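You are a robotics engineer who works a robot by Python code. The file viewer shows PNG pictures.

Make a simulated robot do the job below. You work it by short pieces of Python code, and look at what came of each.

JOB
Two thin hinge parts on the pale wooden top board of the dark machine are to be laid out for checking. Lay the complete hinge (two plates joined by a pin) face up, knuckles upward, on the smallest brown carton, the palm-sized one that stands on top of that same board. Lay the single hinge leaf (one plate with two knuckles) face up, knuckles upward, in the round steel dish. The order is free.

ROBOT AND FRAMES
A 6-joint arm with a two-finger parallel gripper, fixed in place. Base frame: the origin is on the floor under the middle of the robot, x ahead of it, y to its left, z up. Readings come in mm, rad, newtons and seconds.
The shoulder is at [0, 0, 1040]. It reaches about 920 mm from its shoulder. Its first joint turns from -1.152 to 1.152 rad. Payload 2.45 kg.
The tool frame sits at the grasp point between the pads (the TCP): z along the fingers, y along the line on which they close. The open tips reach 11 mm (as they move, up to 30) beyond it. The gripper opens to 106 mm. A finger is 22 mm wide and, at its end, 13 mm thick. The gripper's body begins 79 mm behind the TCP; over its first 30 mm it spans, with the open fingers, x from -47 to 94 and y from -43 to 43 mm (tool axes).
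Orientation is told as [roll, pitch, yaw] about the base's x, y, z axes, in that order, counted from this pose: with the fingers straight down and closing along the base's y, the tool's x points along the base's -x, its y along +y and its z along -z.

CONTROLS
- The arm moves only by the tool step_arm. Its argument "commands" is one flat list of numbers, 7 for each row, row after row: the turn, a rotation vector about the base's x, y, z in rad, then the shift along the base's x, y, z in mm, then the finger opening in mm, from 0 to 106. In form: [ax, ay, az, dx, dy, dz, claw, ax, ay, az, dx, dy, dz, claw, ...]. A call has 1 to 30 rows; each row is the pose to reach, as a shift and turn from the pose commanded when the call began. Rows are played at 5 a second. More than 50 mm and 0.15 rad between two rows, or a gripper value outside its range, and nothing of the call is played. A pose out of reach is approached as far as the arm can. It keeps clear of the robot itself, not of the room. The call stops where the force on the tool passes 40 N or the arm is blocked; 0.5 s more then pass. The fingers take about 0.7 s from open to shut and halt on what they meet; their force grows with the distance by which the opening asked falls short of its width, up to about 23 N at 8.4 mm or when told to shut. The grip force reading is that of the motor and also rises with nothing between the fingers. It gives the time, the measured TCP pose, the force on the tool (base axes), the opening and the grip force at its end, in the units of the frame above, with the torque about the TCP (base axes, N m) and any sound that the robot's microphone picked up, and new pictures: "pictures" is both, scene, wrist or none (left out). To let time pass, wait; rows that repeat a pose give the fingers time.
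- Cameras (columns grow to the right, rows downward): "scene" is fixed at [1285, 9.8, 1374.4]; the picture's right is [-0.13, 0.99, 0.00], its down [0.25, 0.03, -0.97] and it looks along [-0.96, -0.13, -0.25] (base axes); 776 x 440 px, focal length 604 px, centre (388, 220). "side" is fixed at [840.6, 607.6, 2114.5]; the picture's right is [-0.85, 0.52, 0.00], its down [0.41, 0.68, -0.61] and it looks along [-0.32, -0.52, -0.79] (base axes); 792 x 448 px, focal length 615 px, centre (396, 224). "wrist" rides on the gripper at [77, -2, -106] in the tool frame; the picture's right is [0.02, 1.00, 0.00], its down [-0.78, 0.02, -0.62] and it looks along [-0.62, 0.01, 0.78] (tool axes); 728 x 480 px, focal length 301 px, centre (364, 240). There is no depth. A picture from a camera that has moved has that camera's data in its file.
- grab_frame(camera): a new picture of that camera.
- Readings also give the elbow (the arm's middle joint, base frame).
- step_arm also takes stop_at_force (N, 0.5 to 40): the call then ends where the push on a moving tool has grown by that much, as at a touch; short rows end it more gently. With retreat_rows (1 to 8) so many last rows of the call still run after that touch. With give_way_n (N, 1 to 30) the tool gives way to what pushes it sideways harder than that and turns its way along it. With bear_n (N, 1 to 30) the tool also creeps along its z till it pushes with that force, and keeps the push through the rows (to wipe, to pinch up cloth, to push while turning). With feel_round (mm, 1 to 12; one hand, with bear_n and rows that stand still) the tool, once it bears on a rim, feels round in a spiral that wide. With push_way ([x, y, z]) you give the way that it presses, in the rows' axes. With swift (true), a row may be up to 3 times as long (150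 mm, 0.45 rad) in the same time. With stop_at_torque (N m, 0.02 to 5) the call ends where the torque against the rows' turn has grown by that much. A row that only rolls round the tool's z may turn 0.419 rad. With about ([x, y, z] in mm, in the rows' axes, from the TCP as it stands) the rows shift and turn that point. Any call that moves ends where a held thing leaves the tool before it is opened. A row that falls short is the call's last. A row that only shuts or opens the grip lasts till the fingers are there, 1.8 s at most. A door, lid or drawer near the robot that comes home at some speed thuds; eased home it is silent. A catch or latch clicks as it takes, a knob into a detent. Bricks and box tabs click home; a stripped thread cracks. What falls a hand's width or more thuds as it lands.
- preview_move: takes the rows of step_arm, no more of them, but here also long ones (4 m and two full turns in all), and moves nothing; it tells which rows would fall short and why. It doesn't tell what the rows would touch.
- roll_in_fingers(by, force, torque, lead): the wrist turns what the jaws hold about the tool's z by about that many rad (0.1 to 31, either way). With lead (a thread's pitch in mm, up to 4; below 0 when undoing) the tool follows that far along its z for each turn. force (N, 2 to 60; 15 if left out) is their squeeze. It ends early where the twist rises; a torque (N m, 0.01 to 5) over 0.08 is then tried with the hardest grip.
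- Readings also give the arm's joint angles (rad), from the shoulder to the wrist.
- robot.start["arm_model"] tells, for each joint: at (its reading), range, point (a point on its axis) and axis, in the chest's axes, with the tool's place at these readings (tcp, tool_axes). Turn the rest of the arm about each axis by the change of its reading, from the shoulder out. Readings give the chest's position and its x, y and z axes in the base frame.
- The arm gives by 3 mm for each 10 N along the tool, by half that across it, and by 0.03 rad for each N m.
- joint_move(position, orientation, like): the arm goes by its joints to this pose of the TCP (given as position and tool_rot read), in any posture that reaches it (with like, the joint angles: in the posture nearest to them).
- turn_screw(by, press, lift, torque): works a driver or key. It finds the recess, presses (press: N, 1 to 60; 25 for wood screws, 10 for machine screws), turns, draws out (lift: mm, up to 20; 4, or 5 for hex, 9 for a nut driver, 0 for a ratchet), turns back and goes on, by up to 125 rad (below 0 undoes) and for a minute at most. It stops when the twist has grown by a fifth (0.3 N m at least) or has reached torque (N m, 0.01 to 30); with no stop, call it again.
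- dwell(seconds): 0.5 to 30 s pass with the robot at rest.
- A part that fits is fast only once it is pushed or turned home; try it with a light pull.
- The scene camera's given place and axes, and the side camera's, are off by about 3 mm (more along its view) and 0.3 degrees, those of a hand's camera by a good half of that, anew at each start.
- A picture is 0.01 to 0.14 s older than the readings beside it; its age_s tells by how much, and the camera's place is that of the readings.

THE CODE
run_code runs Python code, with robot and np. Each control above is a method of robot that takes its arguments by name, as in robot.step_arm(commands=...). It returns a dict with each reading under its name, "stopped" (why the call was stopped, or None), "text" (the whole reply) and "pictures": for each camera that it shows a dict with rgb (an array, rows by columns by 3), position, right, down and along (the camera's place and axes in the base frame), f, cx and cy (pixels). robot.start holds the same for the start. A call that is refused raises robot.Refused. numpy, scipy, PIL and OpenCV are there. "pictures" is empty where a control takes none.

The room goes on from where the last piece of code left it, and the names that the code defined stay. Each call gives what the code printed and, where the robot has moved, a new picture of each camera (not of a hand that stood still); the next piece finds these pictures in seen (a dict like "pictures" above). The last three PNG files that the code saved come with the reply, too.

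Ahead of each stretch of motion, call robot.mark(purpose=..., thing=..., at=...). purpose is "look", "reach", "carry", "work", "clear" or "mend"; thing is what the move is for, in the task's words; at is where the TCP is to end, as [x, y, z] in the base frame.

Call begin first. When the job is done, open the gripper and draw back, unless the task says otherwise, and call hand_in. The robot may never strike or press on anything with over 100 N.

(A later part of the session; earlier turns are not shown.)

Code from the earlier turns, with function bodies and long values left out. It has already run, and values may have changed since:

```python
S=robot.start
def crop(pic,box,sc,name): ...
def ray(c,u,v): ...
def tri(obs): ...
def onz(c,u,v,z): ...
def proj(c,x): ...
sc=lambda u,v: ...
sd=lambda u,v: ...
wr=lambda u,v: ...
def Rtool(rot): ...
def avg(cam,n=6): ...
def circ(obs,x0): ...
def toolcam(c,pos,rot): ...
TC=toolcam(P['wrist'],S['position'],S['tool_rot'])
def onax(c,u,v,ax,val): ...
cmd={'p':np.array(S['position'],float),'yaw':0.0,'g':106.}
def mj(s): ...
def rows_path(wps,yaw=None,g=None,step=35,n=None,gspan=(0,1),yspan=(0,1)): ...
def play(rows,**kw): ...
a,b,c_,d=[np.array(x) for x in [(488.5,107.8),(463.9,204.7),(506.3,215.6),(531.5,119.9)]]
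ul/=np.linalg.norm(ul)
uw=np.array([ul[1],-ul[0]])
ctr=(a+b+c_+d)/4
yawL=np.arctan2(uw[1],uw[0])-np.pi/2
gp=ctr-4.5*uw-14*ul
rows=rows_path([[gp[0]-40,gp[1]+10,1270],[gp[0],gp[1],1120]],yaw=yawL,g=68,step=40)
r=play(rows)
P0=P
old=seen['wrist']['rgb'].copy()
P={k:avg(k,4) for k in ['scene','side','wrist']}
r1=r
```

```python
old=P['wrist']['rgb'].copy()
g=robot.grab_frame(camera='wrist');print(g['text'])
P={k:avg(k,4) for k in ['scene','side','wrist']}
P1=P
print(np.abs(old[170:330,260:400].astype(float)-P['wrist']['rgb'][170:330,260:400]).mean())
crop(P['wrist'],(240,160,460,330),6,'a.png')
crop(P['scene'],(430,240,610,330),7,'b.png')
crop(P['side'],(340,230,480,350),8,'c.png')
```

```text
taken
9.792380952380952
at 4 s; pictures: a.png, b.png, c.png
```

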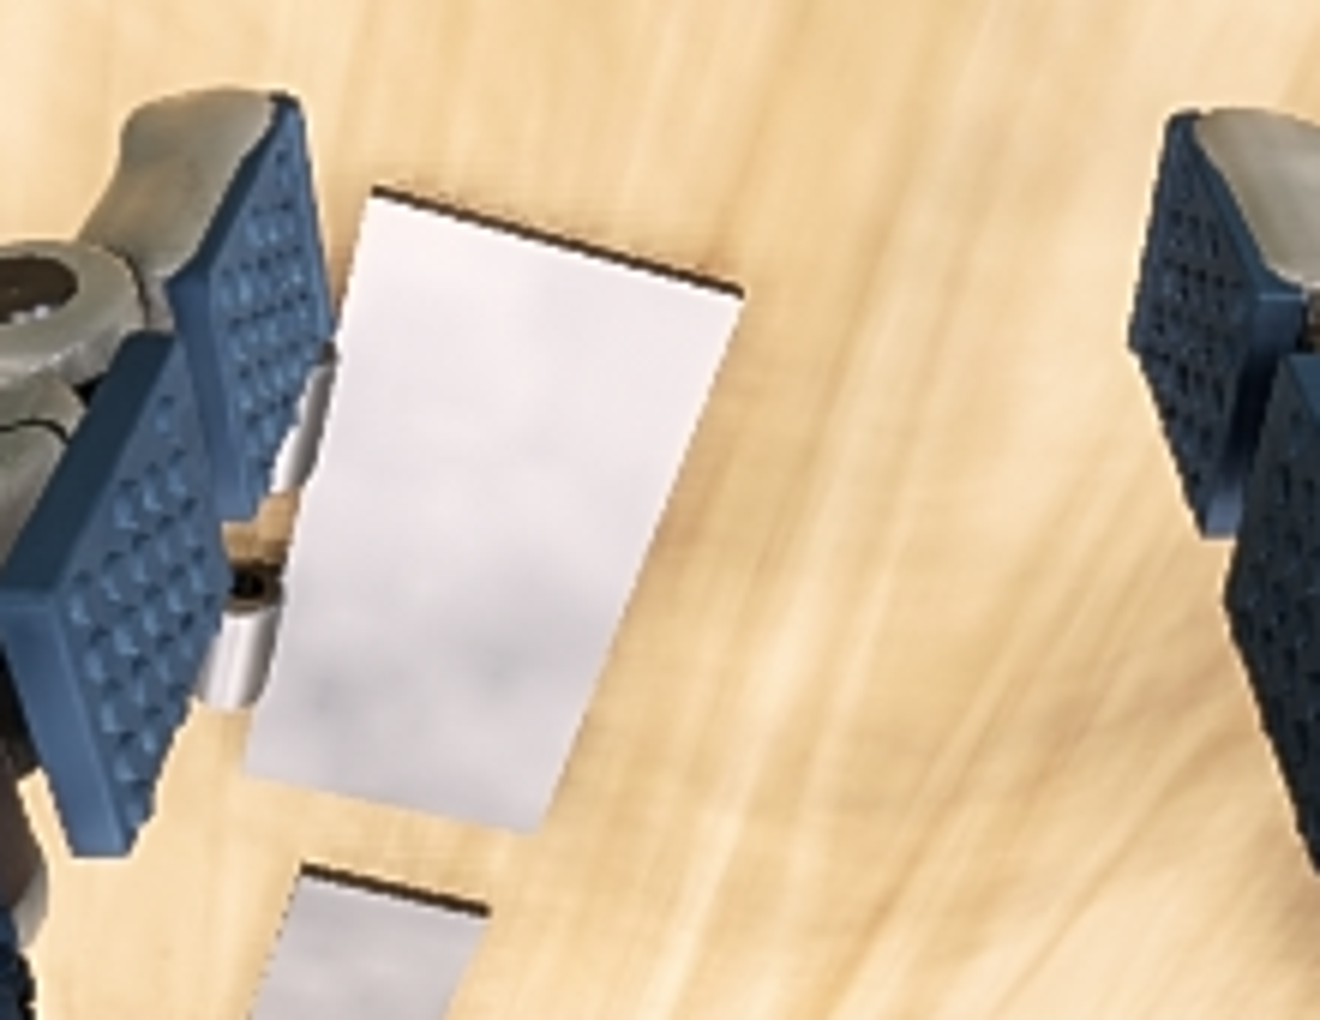

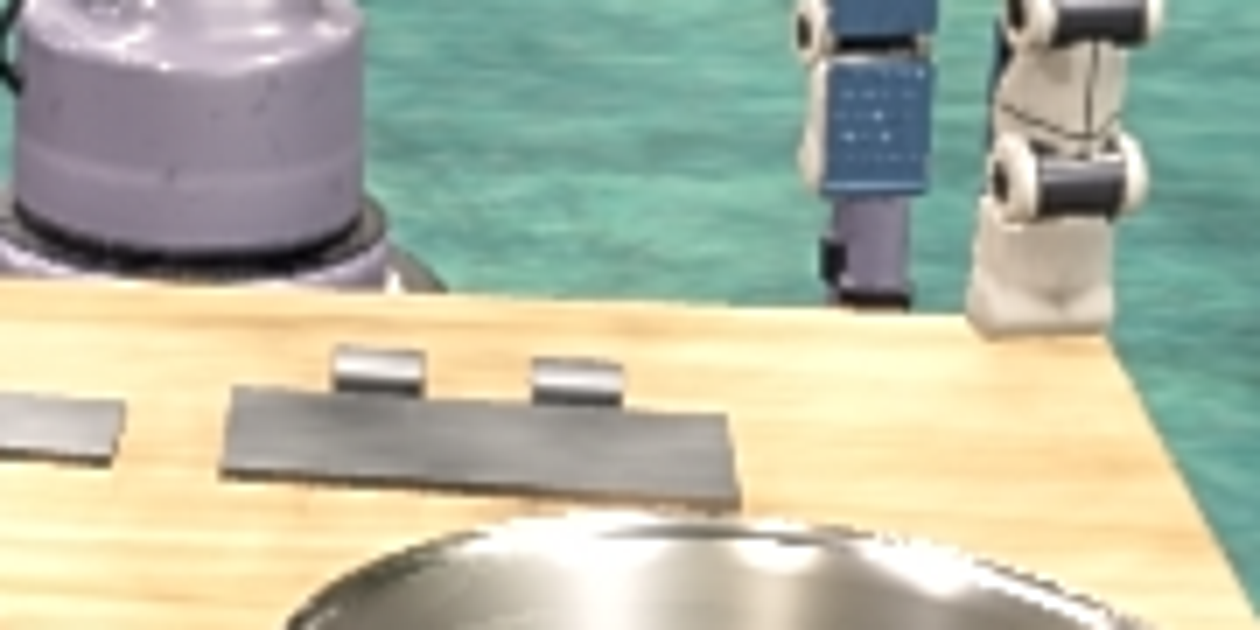

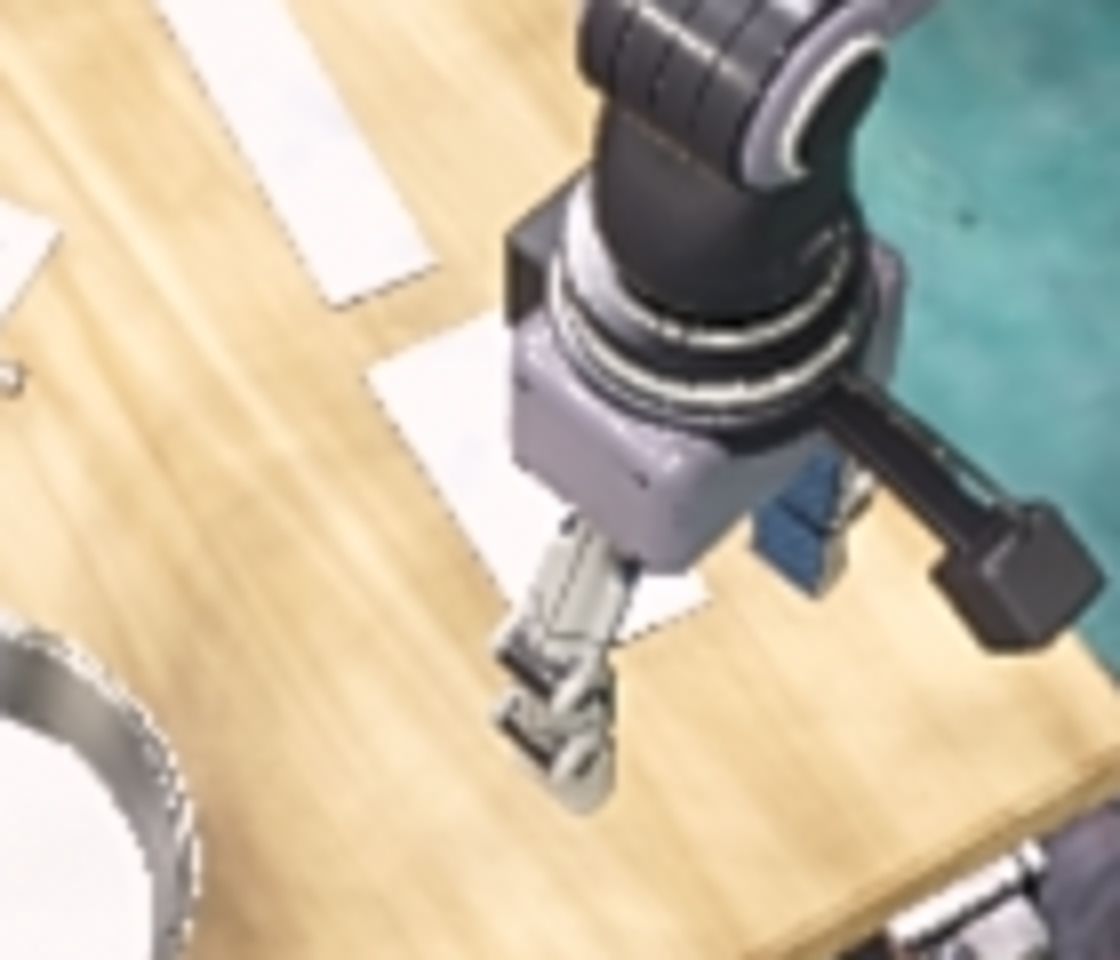

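```python
w1=lambda u,v:(P1['wrist'],240+u/6,160+v/6)
s1=lambda u,v:(P1['scene'],430+u/7,240+v/7)
d1=lambda u,v:(P1['side'],340+u/8,230+v/8)
w2=lambda u,v:(P1['wrist'],340+u/4,200+v/4)
sc=lambda u,v:(P0['scene'],160+u/3,250+v/3)
sd=lambda u,v:(P0['side'],190+u/4,150+v/4)
wr=lambda u,v:(P0['wrist'],160+u/5,170+v/5)
L={'a':[w1(243,772),s1(233,386)],'b':[w1(371,197),s1(727,415),d1(711,598)],'c':[w1(745,299),s1(741,497)],'d':[w1(539,834),s1(220,467),d1(364,371)],
'h2':[w2(61,612),sc(722,201),sd(632,435)],'h3':[w2(417,556),sc(826,293),sd(537,574),wr(438,677)],'h4':[w2(456,736),sc(589,344),sd(371,499),wr(253,759)],
'dishc':[w2(904,336),sc(1132,354),sd(540,787)]}
for k,o in L.items(): print(k,*tri(o),onz(*o[0],1047).round(1))
TC1=toolcam(P1['wrist'],r1['position'],r1['tool_rot'])
for p in [(297,97),(334,335)]: print('L',onax(TC1,240+p[0]/6,160+p[1]/6,1,-34))
for p in [(1170,116),(1128,346)]: print('R',onax(TC1,240+p[0]/6,160+p[1]/6,1,34))
print(tri([w1(297,97),s1(927,193)]),tri([w1(334,335),s1(822,195)]))
```

```text
a [ 458.6   12.1 1048.2] [0.3, 0.3] [ 458.6   11.1 1047. ]
b [ 463.3  113.  1048. ] [1.0, 1.9, 2.9] [ 462.8  111.3 1047. ]
c [ 506.7  110.2 1049.2] [0.6, 0.6] [ 507.2  109.5 1047. ]
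d [ 503.    11.3 1047.9] [0.7, 1.8, 2.5] [ 503.     9.1 1047. ]
h2 [ 547.5  -67.9 1047.6] [1.3, 1.8, 3.0] [ 547.5  -71.1 1047. ]
h3 [ 629.   -18.2 1047.2] [1.4, 1.2, 2.5, 0.1] [ 629.7  -20.8 1047. ]
h4 [ 681.6 -103.1 1047. ] [1.5, 1.6, 2.8, 0.1] [ 682.6 -106.2 1047. ]
dishc [ 683.1   92.6 1057.4] [1.4, 0.5, 1.8] [ 695.9   83.1 1047. ]
L [ 17.  -34.   10.9]
L [ -3.9 -34.   11.7]
R [ 6.9 34.  30.7]
R [-16.3  34.   30.5]
(array([ 459.3,  148.4, 1096.6]), [0.5, 0.5]) (array([ 465.2,  127.1, 1097.3]), [0.5, 0.5])
at 4 s; pictures: none, as the robot has not moved
```

```python
a,b,c_,d=[np.array(x) for x in [(458.6,11.5),(463.0,112),(507,110),(503,10)]]
ul=(b-a+c_-d);ul/=np.linalg.norm(ul);uw=np.array([ul[1],-ul[0]])
ctr=(a+b+c_+d)/4;yawL=np.arctan2(uw[1],uw[0])-np.pi/2
gp=ctr+(-4.7+2.0)*uw+14*ul
print(gp,yawL)
robot.mark(purpose="reach",thing="single hinge leaf",at=[float(gp[0]),float(gp[1]),1072.0])
rows=rows_path([[gp[0],gp[1]+3,1118],[gp[0]-0.5,gp[1],1084]],yaw=yawL,g=65,step=25)
r=play(rows,pictures='both');r2=r
crop(r['pictures']['wrist'],(250,110,480,290),6,'a.png')
```

```text
[480.78838602  74.97574772] -1.6126671027196624
clock: 5.6
position: [480.0, 74.3, 1084.7]
tool_rot: [0.006, -0.005, -1.611]
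ft_force: [-0.8, -0.6, 0.5]
wrist_torque: [0.01, 0.0, -0.03]
finger_gap: 64.5
grip_force: 0.1
joint angles: [-0.155, 0.319, 0.0, 1.662, -0.005, 1.566, 1.766]
elbow: [95.6, 16.7, 1337.5]
joints allow a turn about the tool's z of: [1.222, -4.712]
chest position: [-0.1, 0.2, 1039.8]
chest axes: [[1.0, 0.0, 0.0], [0.0, 1.0, 0.0], [0.0, 0.0, 1.0]]
at 6 s; pictures: scene, wrist, side, a.png
```

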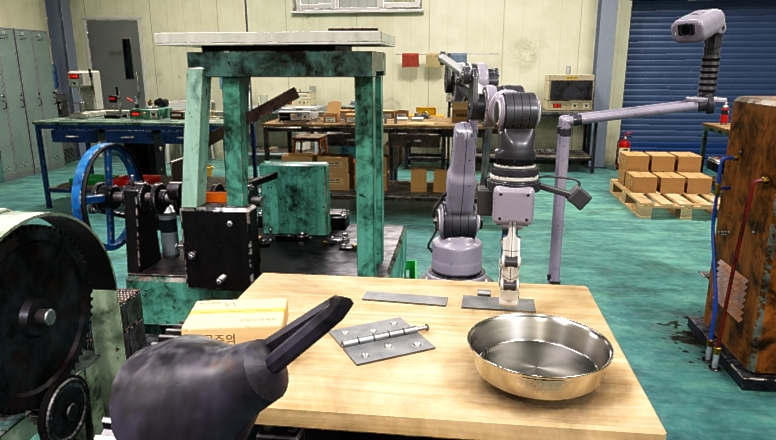

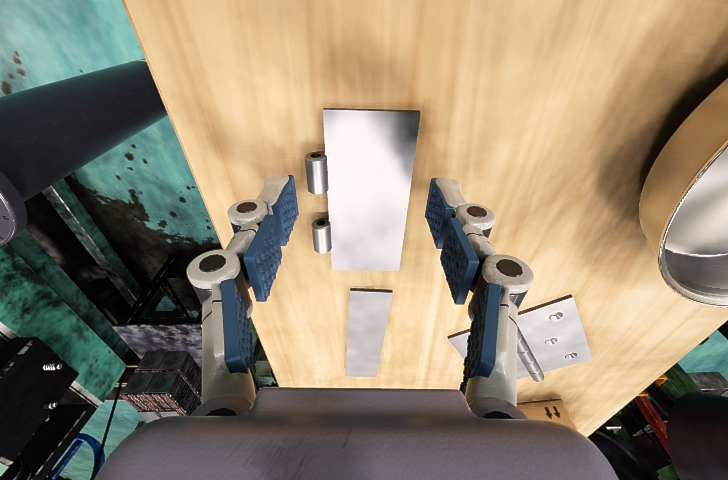

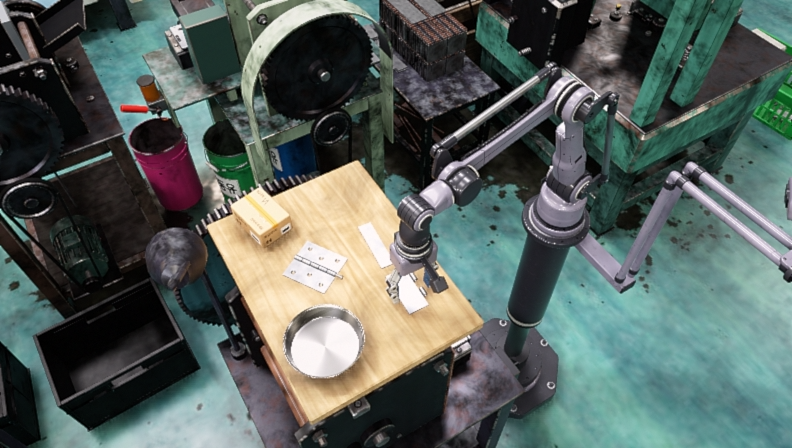

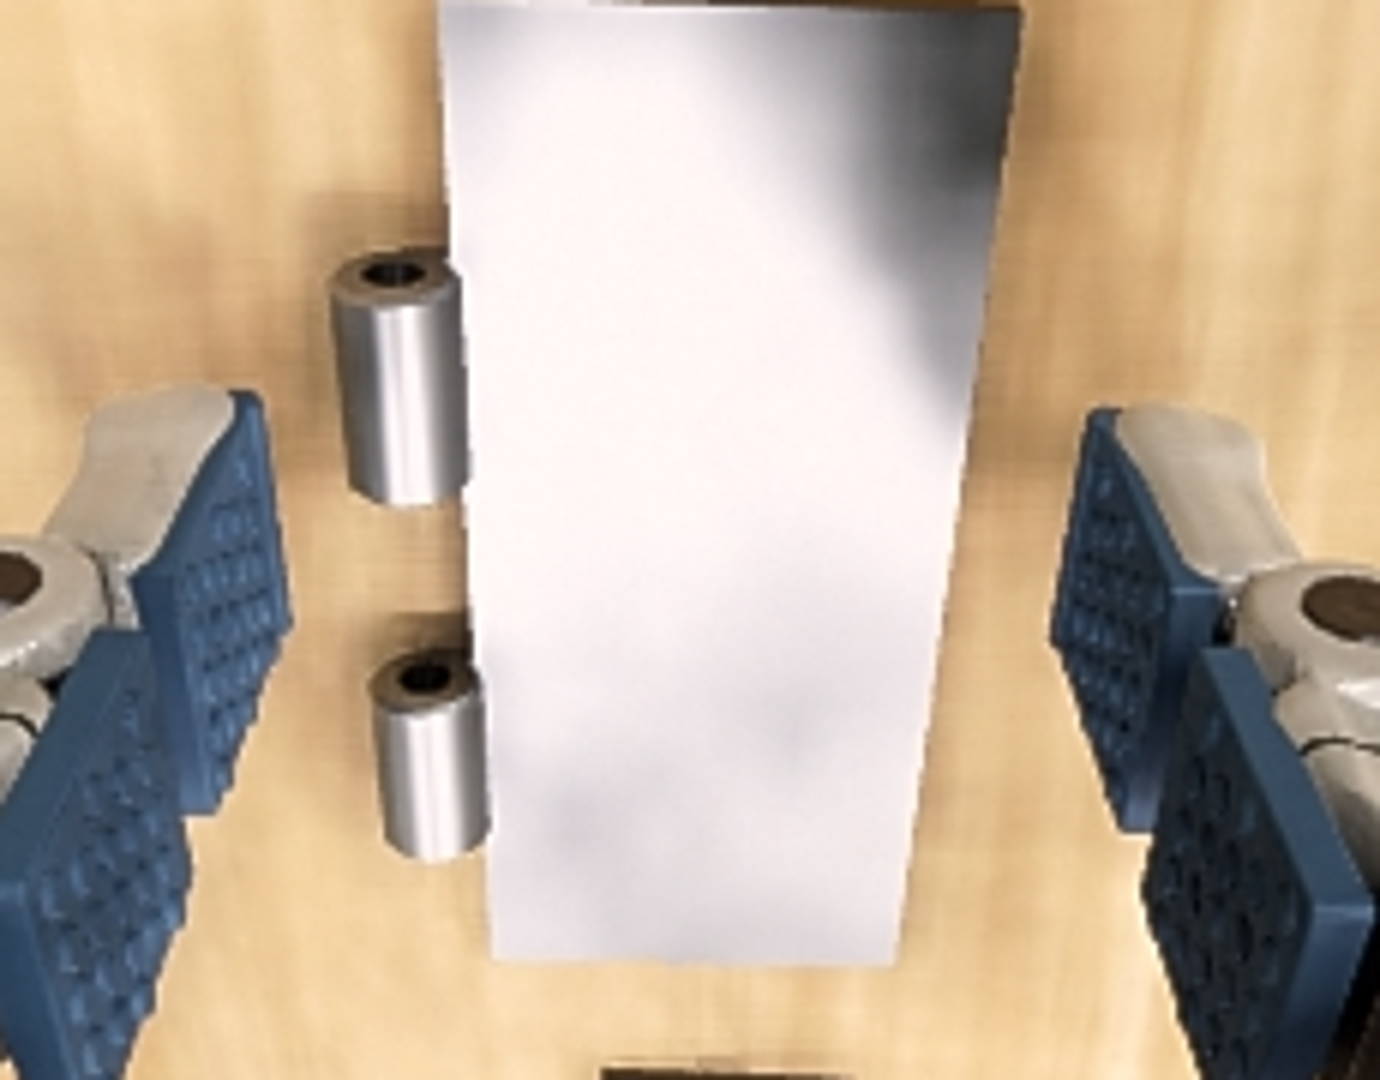

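```python
W2=r2['pictures']['wrist']
w3=lambda u,v:(W2,250+u/6,110+v/6)
for k,p in {'a':(492,959),'b':(439,5),'c':(1021,10),'d':(896,966)}.items():
    print(k,tri([w3(*p),L[k][0]]),tri([w3(*p)]+L[k]),onz(*w3(*p),1047.5).round(1))
print('knuckle',[onz(*w3(*p),1051.5).round(1) for p in [(331,283),(349,482),(460,283),(393,272)]])
TC2=toolcam(W2,r2['position'],r2['tool_rot']);Rt=Rtool(r2['tool_rot'])
for p,x in [((259,394),11),((293,622),-11),((1090,412),11),((1050,634),-11)]:
    t=onax(TC2,*w3(*p)[1:],0,x);print(t,(Rt@t+r2['position']).round(1))
```

```text
a (array([ 459.2,   17.5, 1052.5]), [0.1, 0.1]) (array([ 458.5,   12.3, 1048. ]), [0.6, 0.2, 0.6]) [ 458.5   12.7 1047.5]
b (array([ 463. ,  113. , 1049.8]), [0.0, 0.0]) (array([ 463.1,  112.9, 1047.9]), [0.4, 0.9, 1.8, 3.0]) [ 462.7  112.4 1047.5]
c (array([ 506.2,  112.3, 1051.5]), [0.3, 0.3]) (array([ 506.5,  110.7, 1049.1]), [1.0, 0.4, 1.1]) [ 506.6  111.2 1047.5]
d (array([ 502.2,   15.1, 1052.1]), [0.0, 0.0]) (array([ 503. ,   11.2, 1047.9]), [0.2, 0.7, 1.7, 2.5]) [ 502.9   10.6 1047.5]
knuckle [array([ 452.4,   92.4, 1051.5]), array([ 451.5,   74.3, 1051.5]), array([ 462.8,   92.2, 1051.5]), array([ 457.5,   93.2, 1051.5])]
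[ 11.  -33.6  25.4] [ 447.    86.5 1059. ]
[-11.  -33.5  26.1] [ 446.2   64.5 1058.5]
[11.  32.4 25.3] [ 513.    83.9 1059.5]
[-11.   32.7  26.5] [ 512.4   61.9 1058.5]
at 6 s; pictures: none, as the robot has not moved
```

```python
zs=[4,8,10.5,12,13,14,15,16,17,18,19]
rows=[[0,0,0,-1.0*min(1,z/8),0,-z,65] for z in zs]
r=play(rows,stop_at_force=3,pictures='wrist');r3=r
crop(r['pictures']['wrist'],(250,110,480,290),6,'a.png')
```

```text
clock: 7.7
position: [477.5, 74.5, 1071.8]
tool_rot: [0.005, -0.006, -1.608]
ft_force: [0.7, 0.7, 1.6]
wrist_torque: [0.01, 0.03, -0.01]
finger_gap: 65.3
grip_force: 0.3
joint angles: [-0.159, 0.321, 0.0, 1.705, -0.005, 1.567, 1.766]
elbow: [95.6, 16.7, 1337.5]
joints allow a turn about the tool's z of: [1.222, -4.712]
chest position: [-0.1, 0.2, 1039.8]
chest axes: [[1.0, 0.0, 0.0], [0.0, 1.0, 0.0], [0.0, 0.0, 1.0]]
stopped in row 8: the force on the tool changed by as much as was asked; the commanded pose now lies on the row's line, as far along as the tool got
at 8 s; pictures: scene, wrist, side, a.png
```

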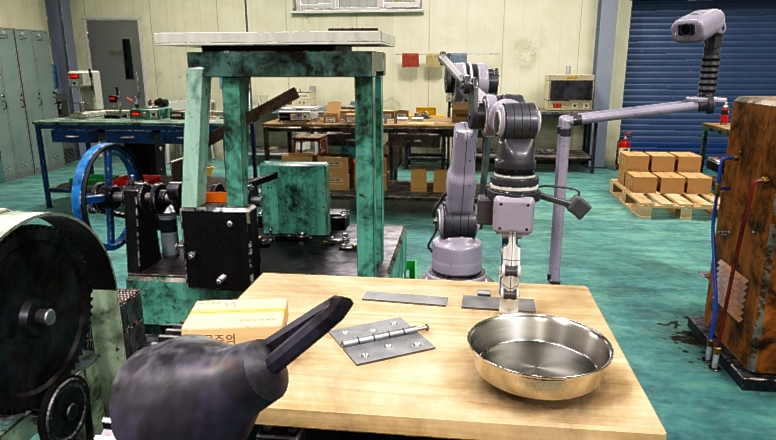

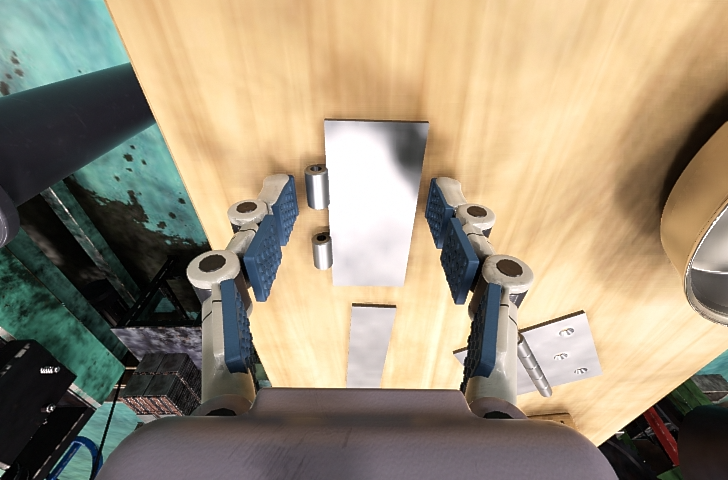

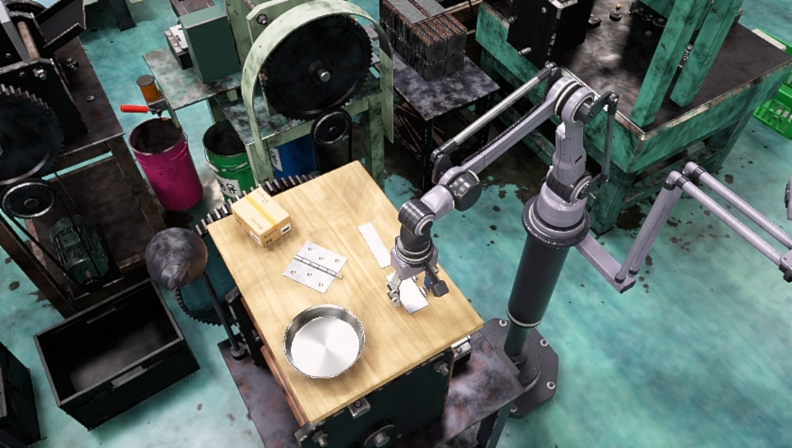

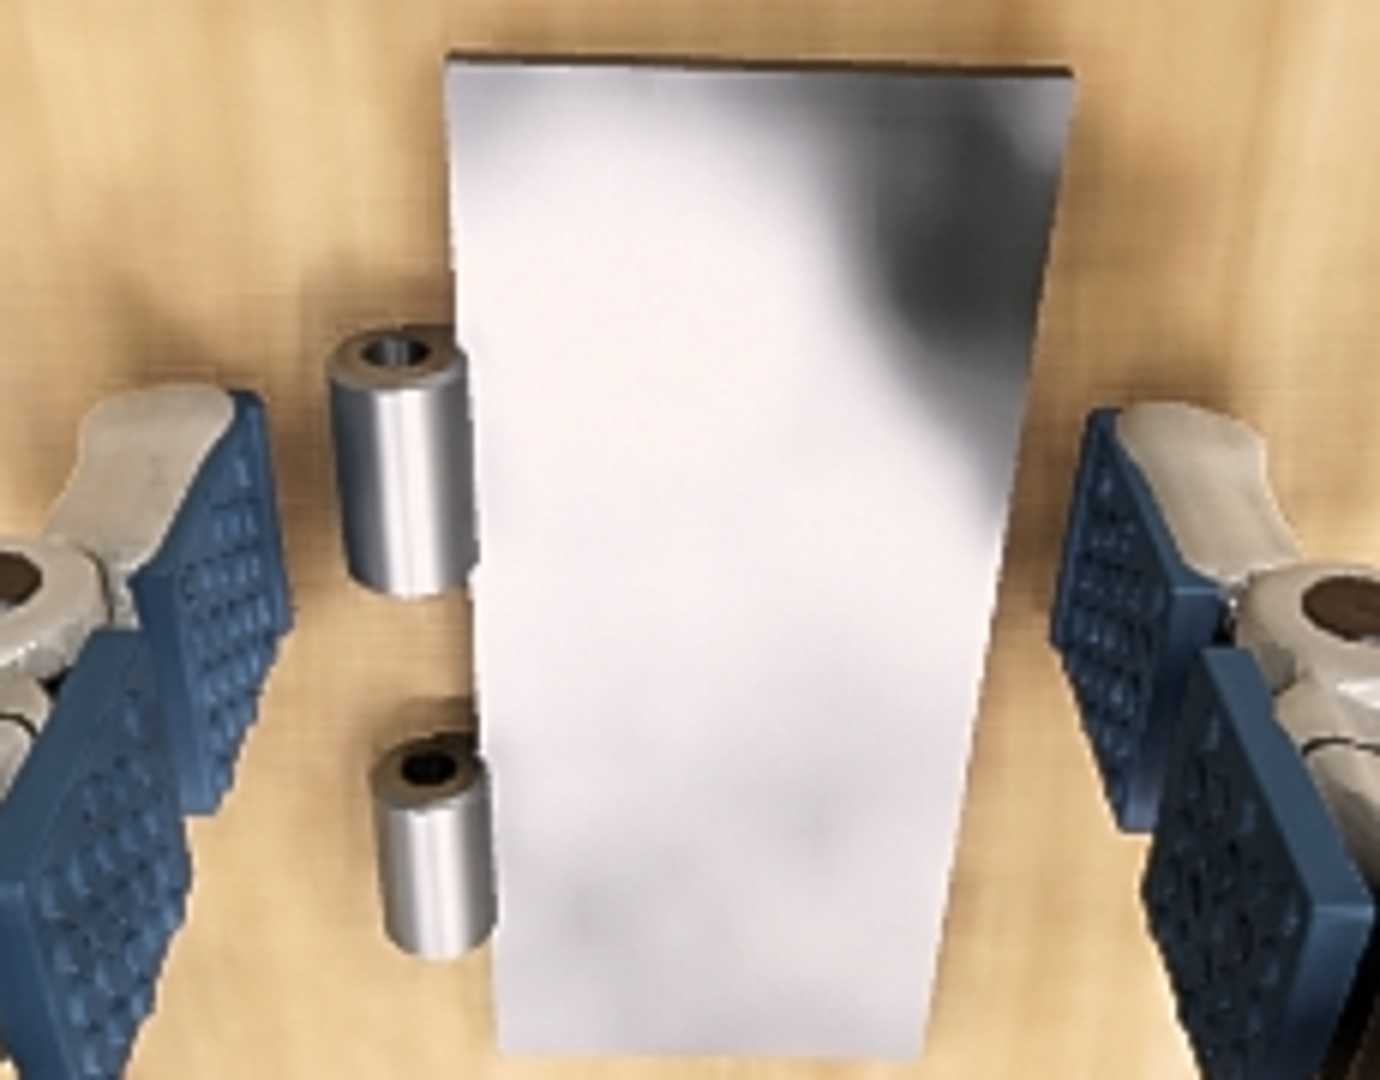

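```python
rows=[[0,0,0,0.3,0,0.7,61],[0,0,0,0.6,0,1.2,57],[0,0,0,0.7,0,1.5,53],[0,0,0,0.7,0,1.5,48],[0,0,0,0.7,0,1.5,42]]
r=play(rows,pictures='wrist');r4=r
crop(r['pictures']['wrist'],(250,110,480,290),6,'a.png')
```

```text
clock: 9.2
position: [479.7, 75.0, 1073.0]
tool_rot: [-0.001, -0.003, -1.614]
ft_force: [-0.5, 0.1, 0.1]
mean force: [-0.3, 0.26, 0.13]
wrist_torque: [0.0, 0.02, -0.03]
finger_gap: 53.6
grip_force: 21.6
joint angles: [-0.155, 0.326, 0.0, 1.696, -0.003, 1.571, 1.772]
elbow: [98.2, 11.5, 1333.4]
joints allow a turn about the tool's z of: [1.222, -4.712]
chest position: [-0.1, 0.2, 1039.8]
chest axes: [[1.0, 0.0, 0.0], [0.0, 1.0, 0.0], [0.0, 0.0, 1.0]]
at 9 s; pictures: scene, wrist, side, a.png
```

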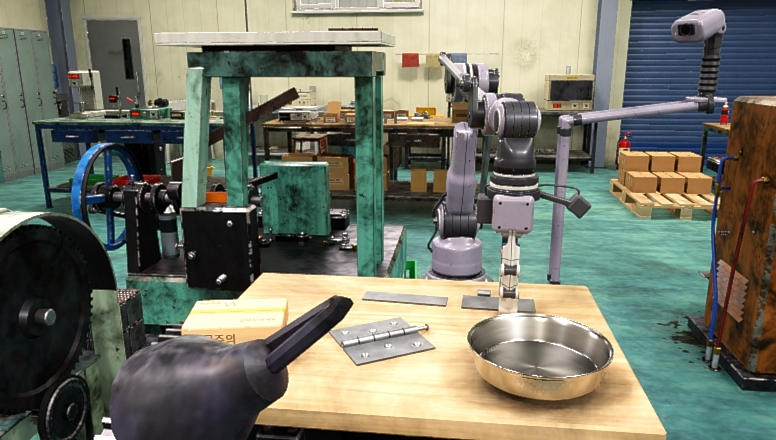

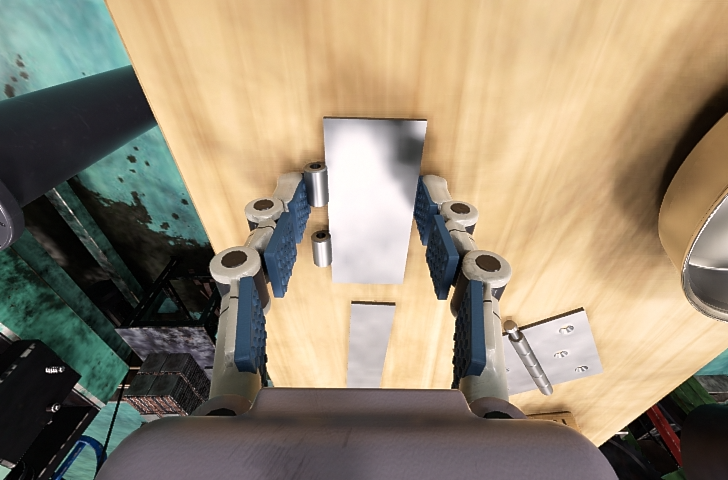

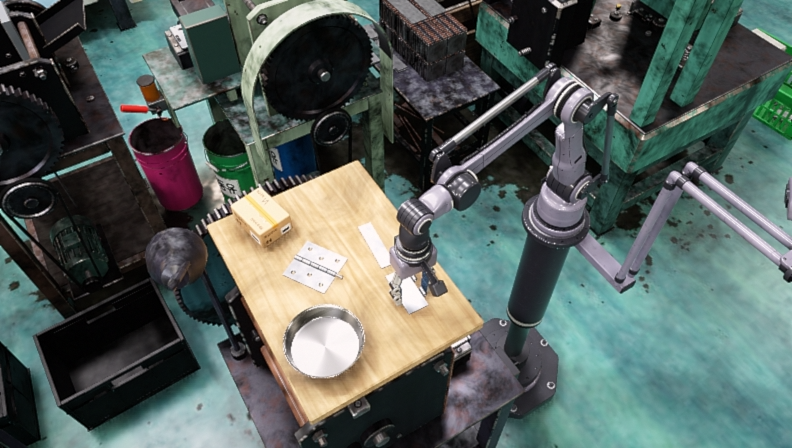

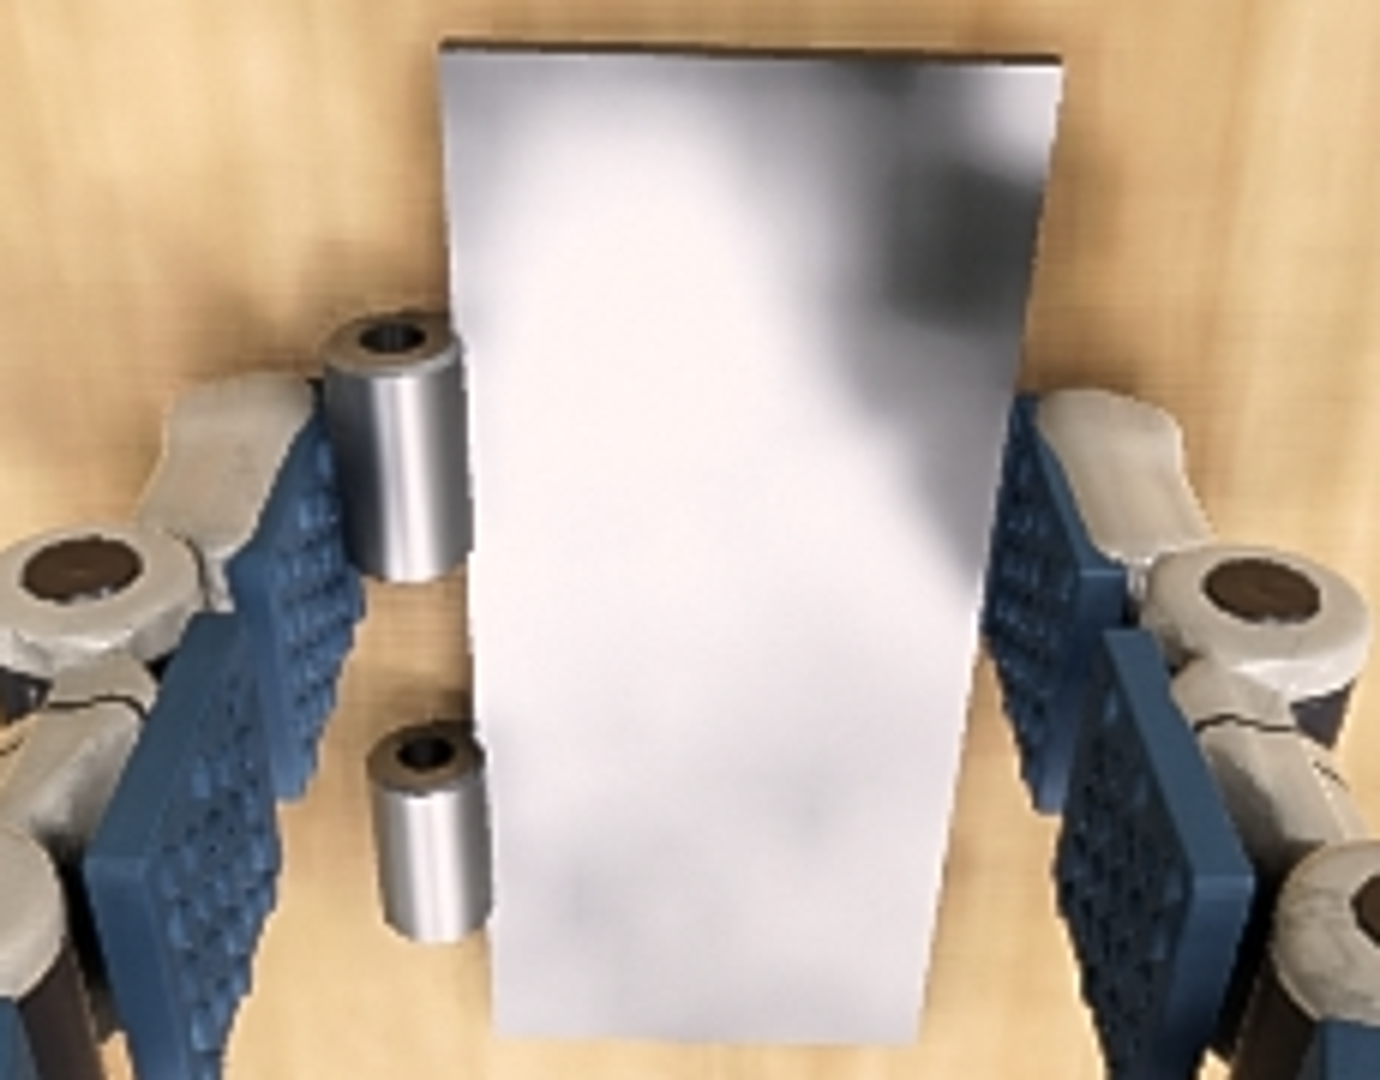

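```python
cmd['p']=np.array([479.7,75.0,1073.0])
robot.mark(purpose="carry",thing="single hinge leaf",at=[681.5,106.3,1085.0])
rows=rows_path([[481,75.2,1098]],step=10)
r=play(rows,pictures='both');r5=r
crop(r['pictures']['wrist'],(250,110,480,290),6,'a.png')
crop(r['pictures']['scene'],(430,240,610,330),7,'b.png')
```

```text
clock: 10.4
position: [481.7, 74.4, 1098.1]
tool_rot: [-0.001, -0.003, -1.614]
ft_force: [-0.7, 0.4, -2.5]
wrist_torque: [0.02, -0.02, -0.01]
finger_gap: 53.6
grip_force: 22.2
joint angles: [-0.155, 0.323, 0.0, 1.609, -0.003, 1.571, 1.772]
elbow: [96.7, 14.6, 1336.8]
joints allow a turn about the tool's z of: [1.222, -4.712]
chest position: [-0.1, 0.2, 1039.8]
chest axes: [[1.0, 0.0, 0.0], [0.0, 1.0, 0.0], [0.0, 0.0, 1.0]]
at 10 s; pictures: scene, wrist, side, a.png, b.png
```

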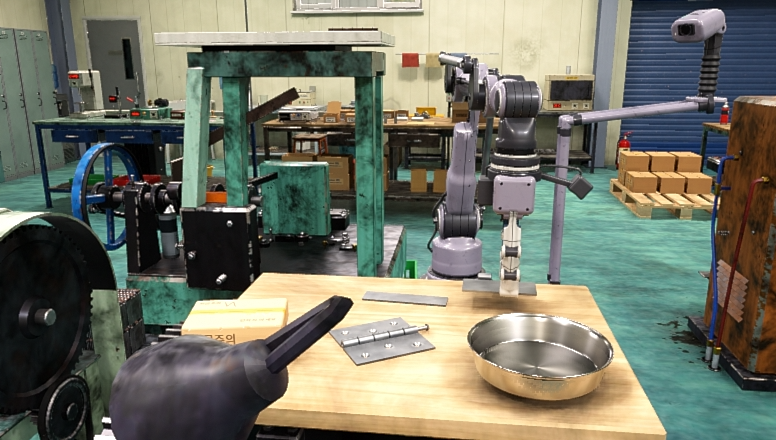

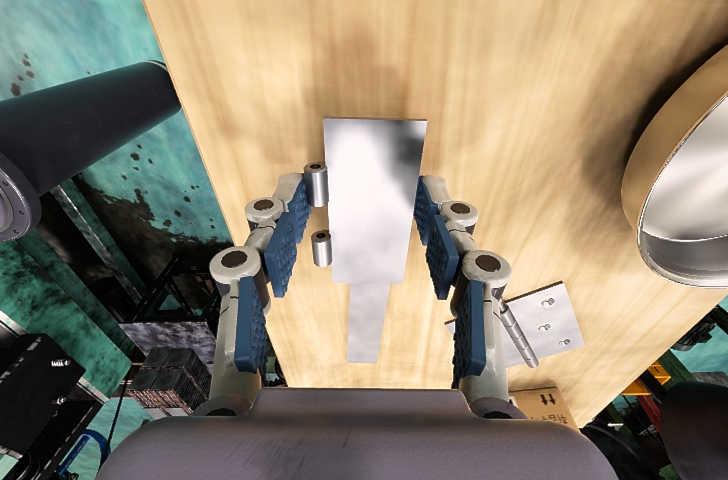

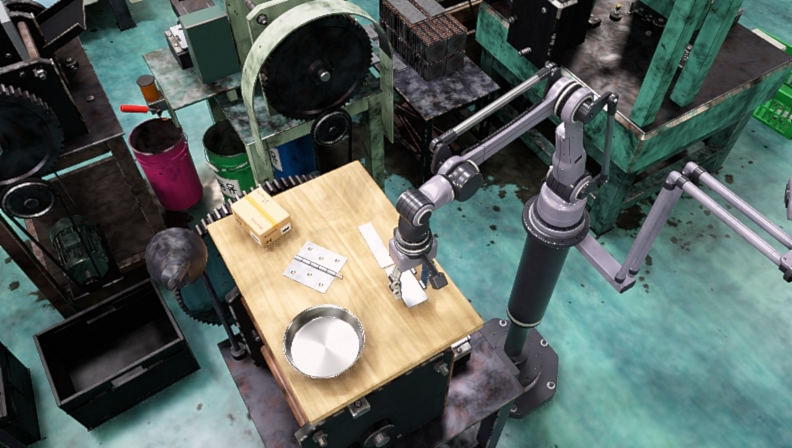

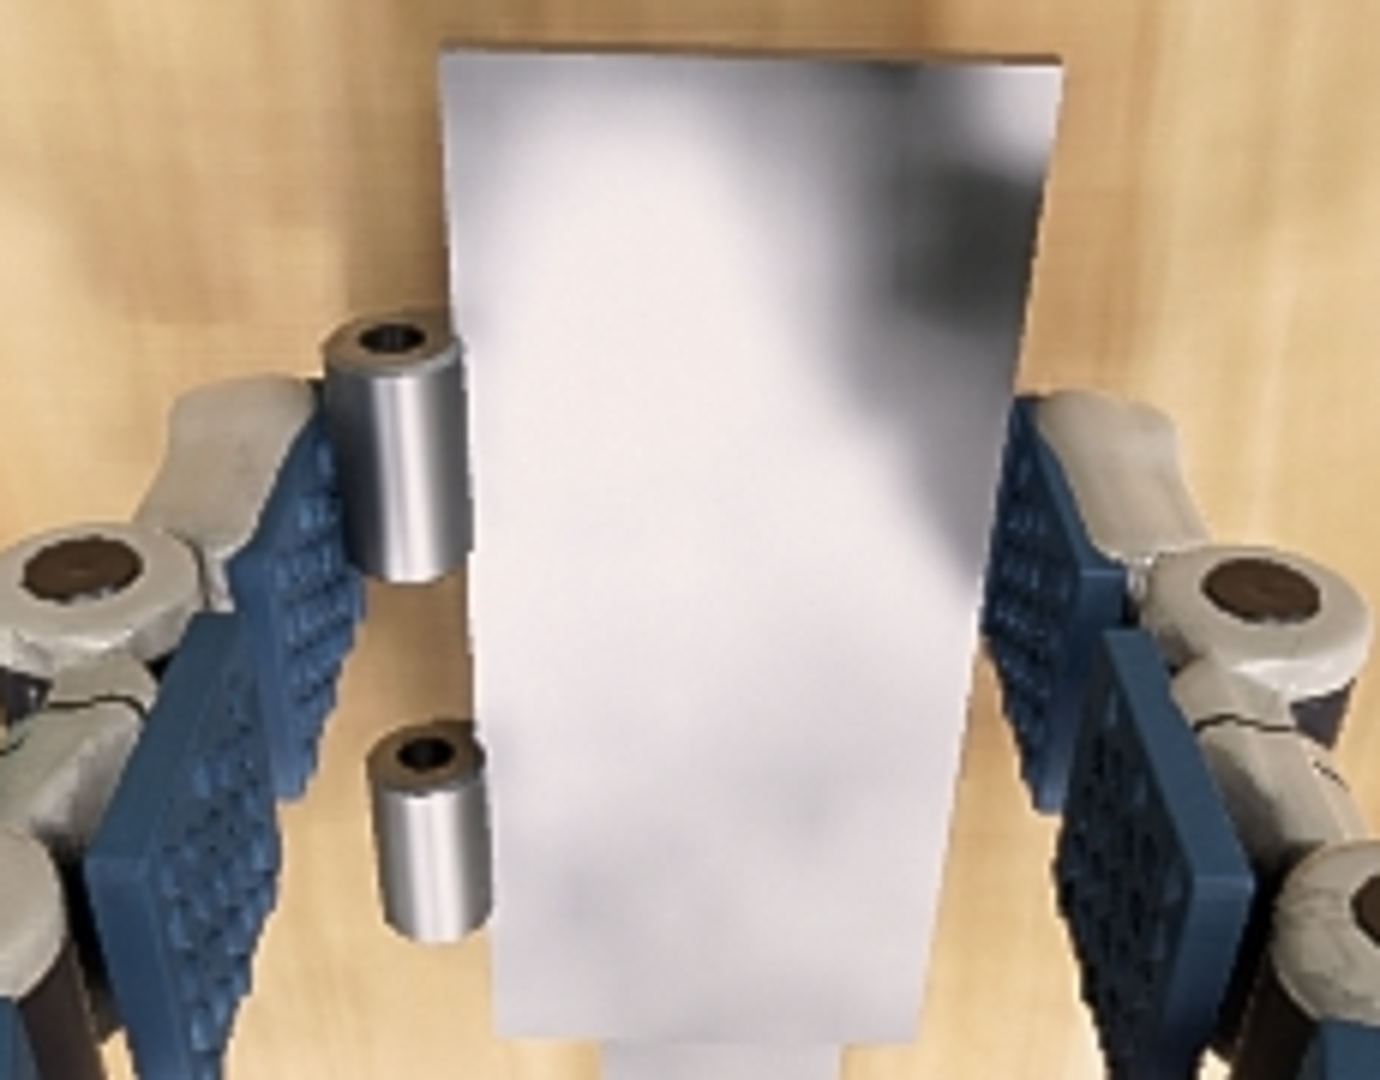

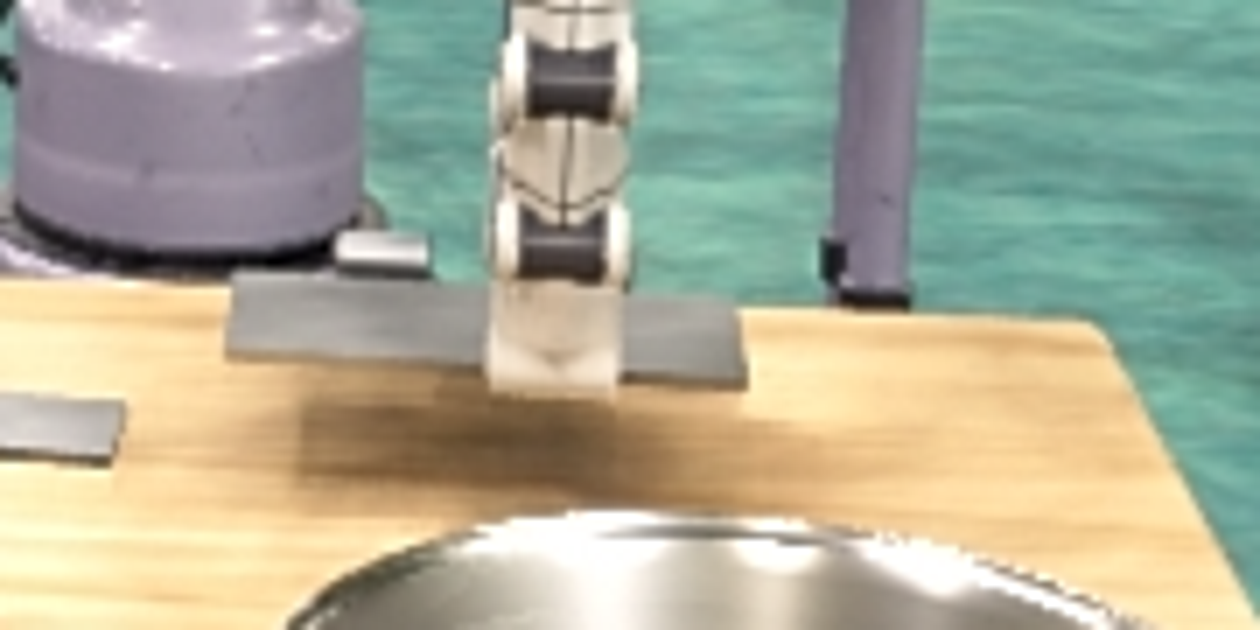

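```python
rows=rows_path([[490,77,1160],[675,105.5,1170],[681,106.3,1120]],step=30)
print((rows[:,3:6]+cmd['p']).round(0))
r=play(rows,pictures='both');r6=r
crop(r['pictures']['wrist'],(180,40,560,340),4,'a.png')
```

```text
[[ 482.   75. 1103.]
 [ 488.   76. 1114.]
 [ 502.   79. 1127.]
 [ 523.   82. 1138.]
 [ 549.   86. 1146.]
 [ 577.   90. 1151.]
 [ 606.   95. 1152.]
 [ 633.   99. 1150.]
 [ 656.  103. 1144.]
 [ 673.  105. 1135.]
 [ 680.  106. 1124.]
 [ 681.  106. 1120.]]
clock: 12.3
position: [590.7, 93.3, 1150.4]
tool_rot: [0.005, -0.004, -1.617]
ft_force: [-0.6, 0.5, -1.1]
wrist_torque: [0.01, -0.02, 0.01]
finger_gap: 53.6
grip_force: 22.1
joint angles: [-0.155, 0.974, 0.0, 0.977, -0.003, 1.567, 1.772]
elbow: [250.7, 37.0, 1214.9]
out of reach, approached as far as the arm can: row 7 (row 7: the arm is stretched; short by 16.0 mm and 0.0 rad)
joints allow a turn about the tool's z of: [1.222, -4.712]
chest position: [-0.1, 0.2, 1039.8]
chest axes: [[1.0, 0.0, 0.0], [0.0, 1.0, 0.0], [0.0, 0.0, 1.0]]
at 12 s; pictures: scene, wrist, side, a.png
```

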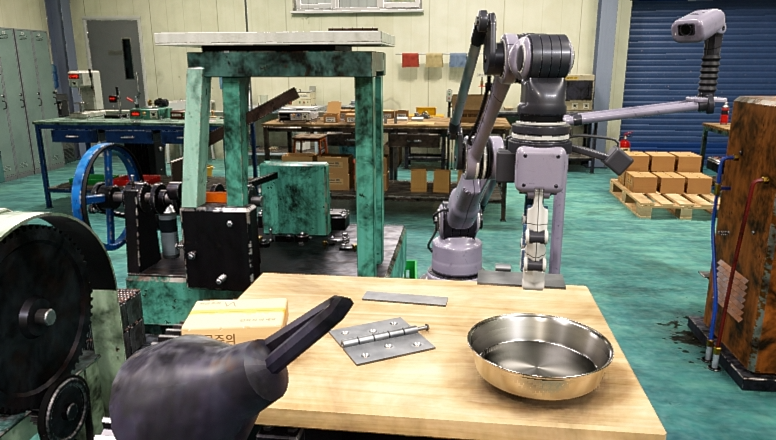

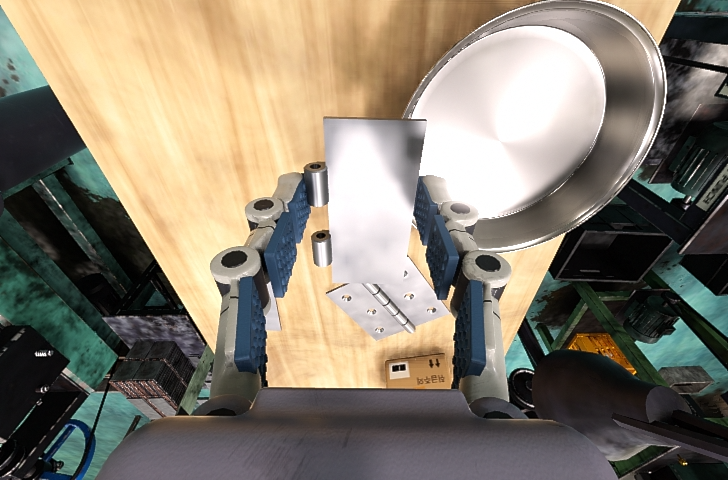

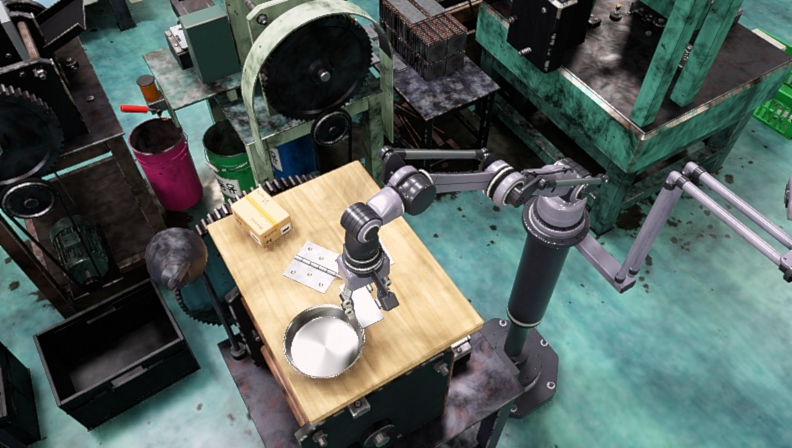

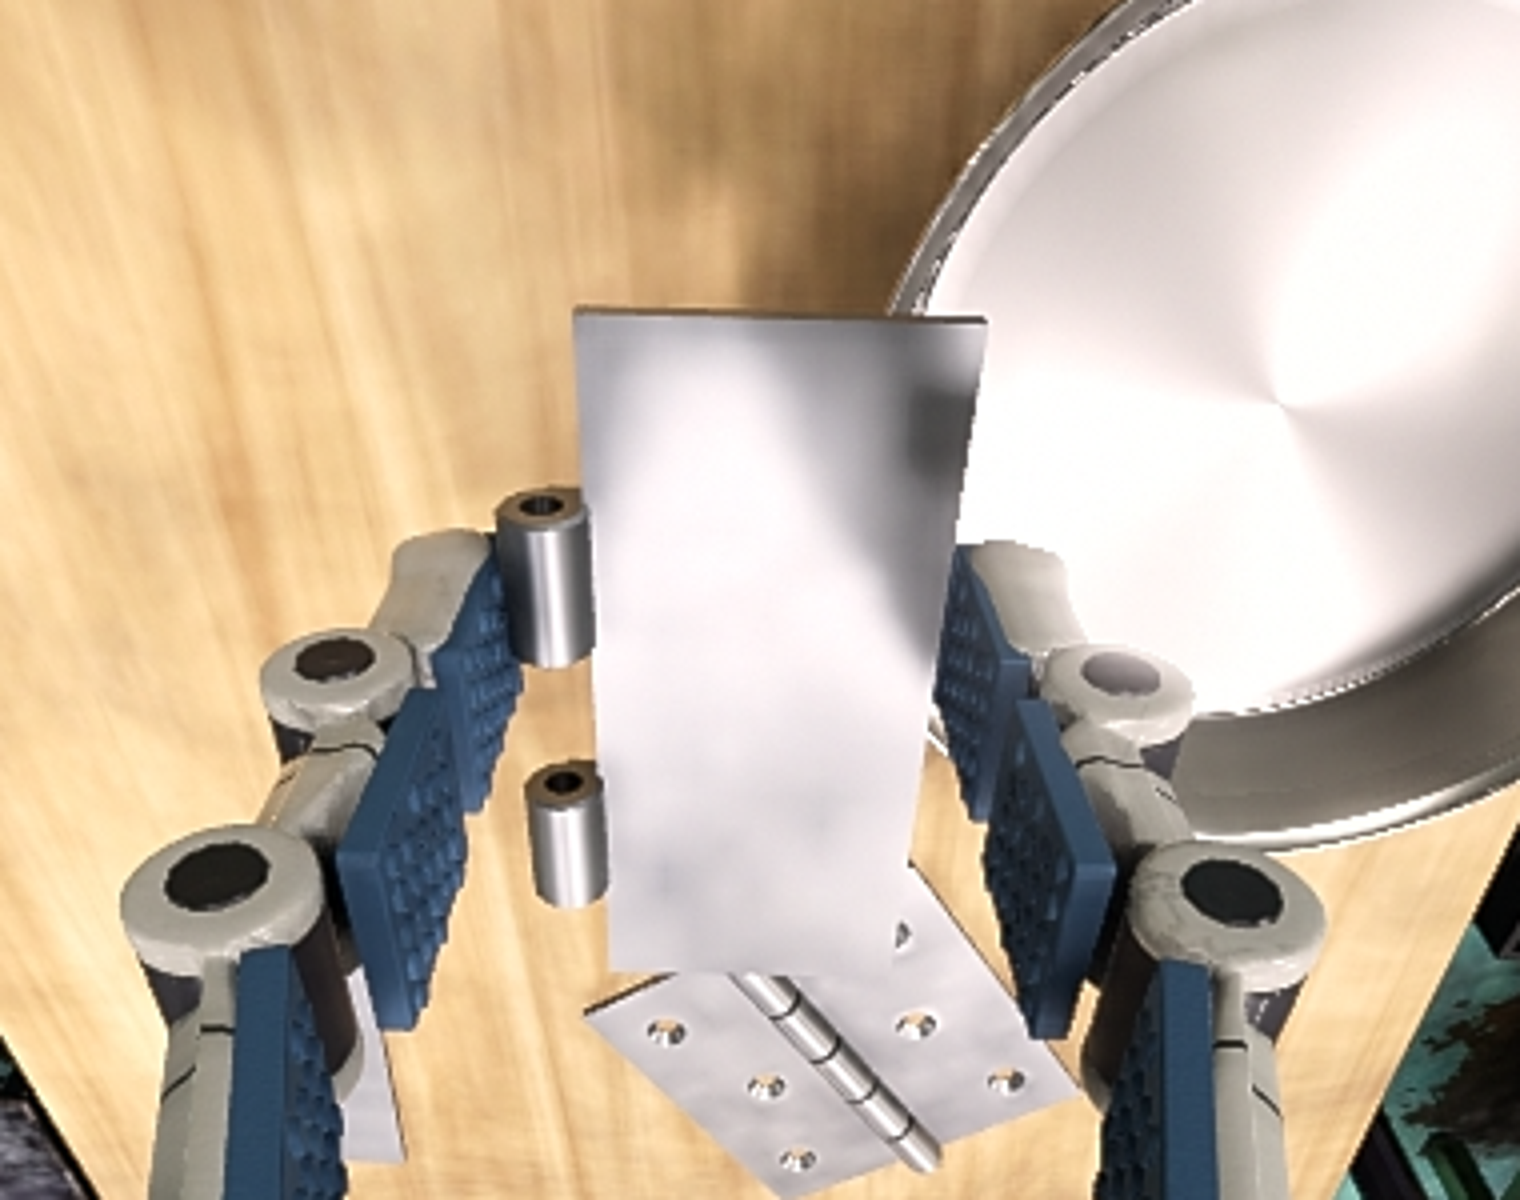

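```python
print(r6['stopped'])
print(robot.preview_move(commands=[0,0,0,0,0,0,42])['text'])
print(robot.preview_move(commands=[0,0,0,10,1.5,0,42])['text'])
W6=r6['pictures']['wrist']
w6=lambda u,v:(W6,180+u/4,40+v/4)
print('dishc',tri([w6(1280,404)]+L['dishc']),tri([w6(1280,404),L['dishc'][0]]))
print('h2',tri([w6(585,1014)]+L['h2']))
crop(W6,(390,0,690,270),4,'a.png')
```

```text
None
every row is in reach
would fall short: row 1 (row 1: the arm is stretched; short by 10.0 mm and 0.0 rad; no clear posture reaches the last pose from here; it does with the tool turned by [0.175, -0.192, 0.0] rad about the base axes)
dishc (array([ 682.7,   92.7, 1057.2]), [0.8, 1.4, 0.5, 1.9]) (array([ 680.5,   93.3, 1059.6]), [0.5, 0.5])
h2 (array([ 547.3,  -67.8, 1047.5]), [0.5, 1.4, 1.9, 2.9])
at 12 s; pictures: scene, wrist, side, a.png
```

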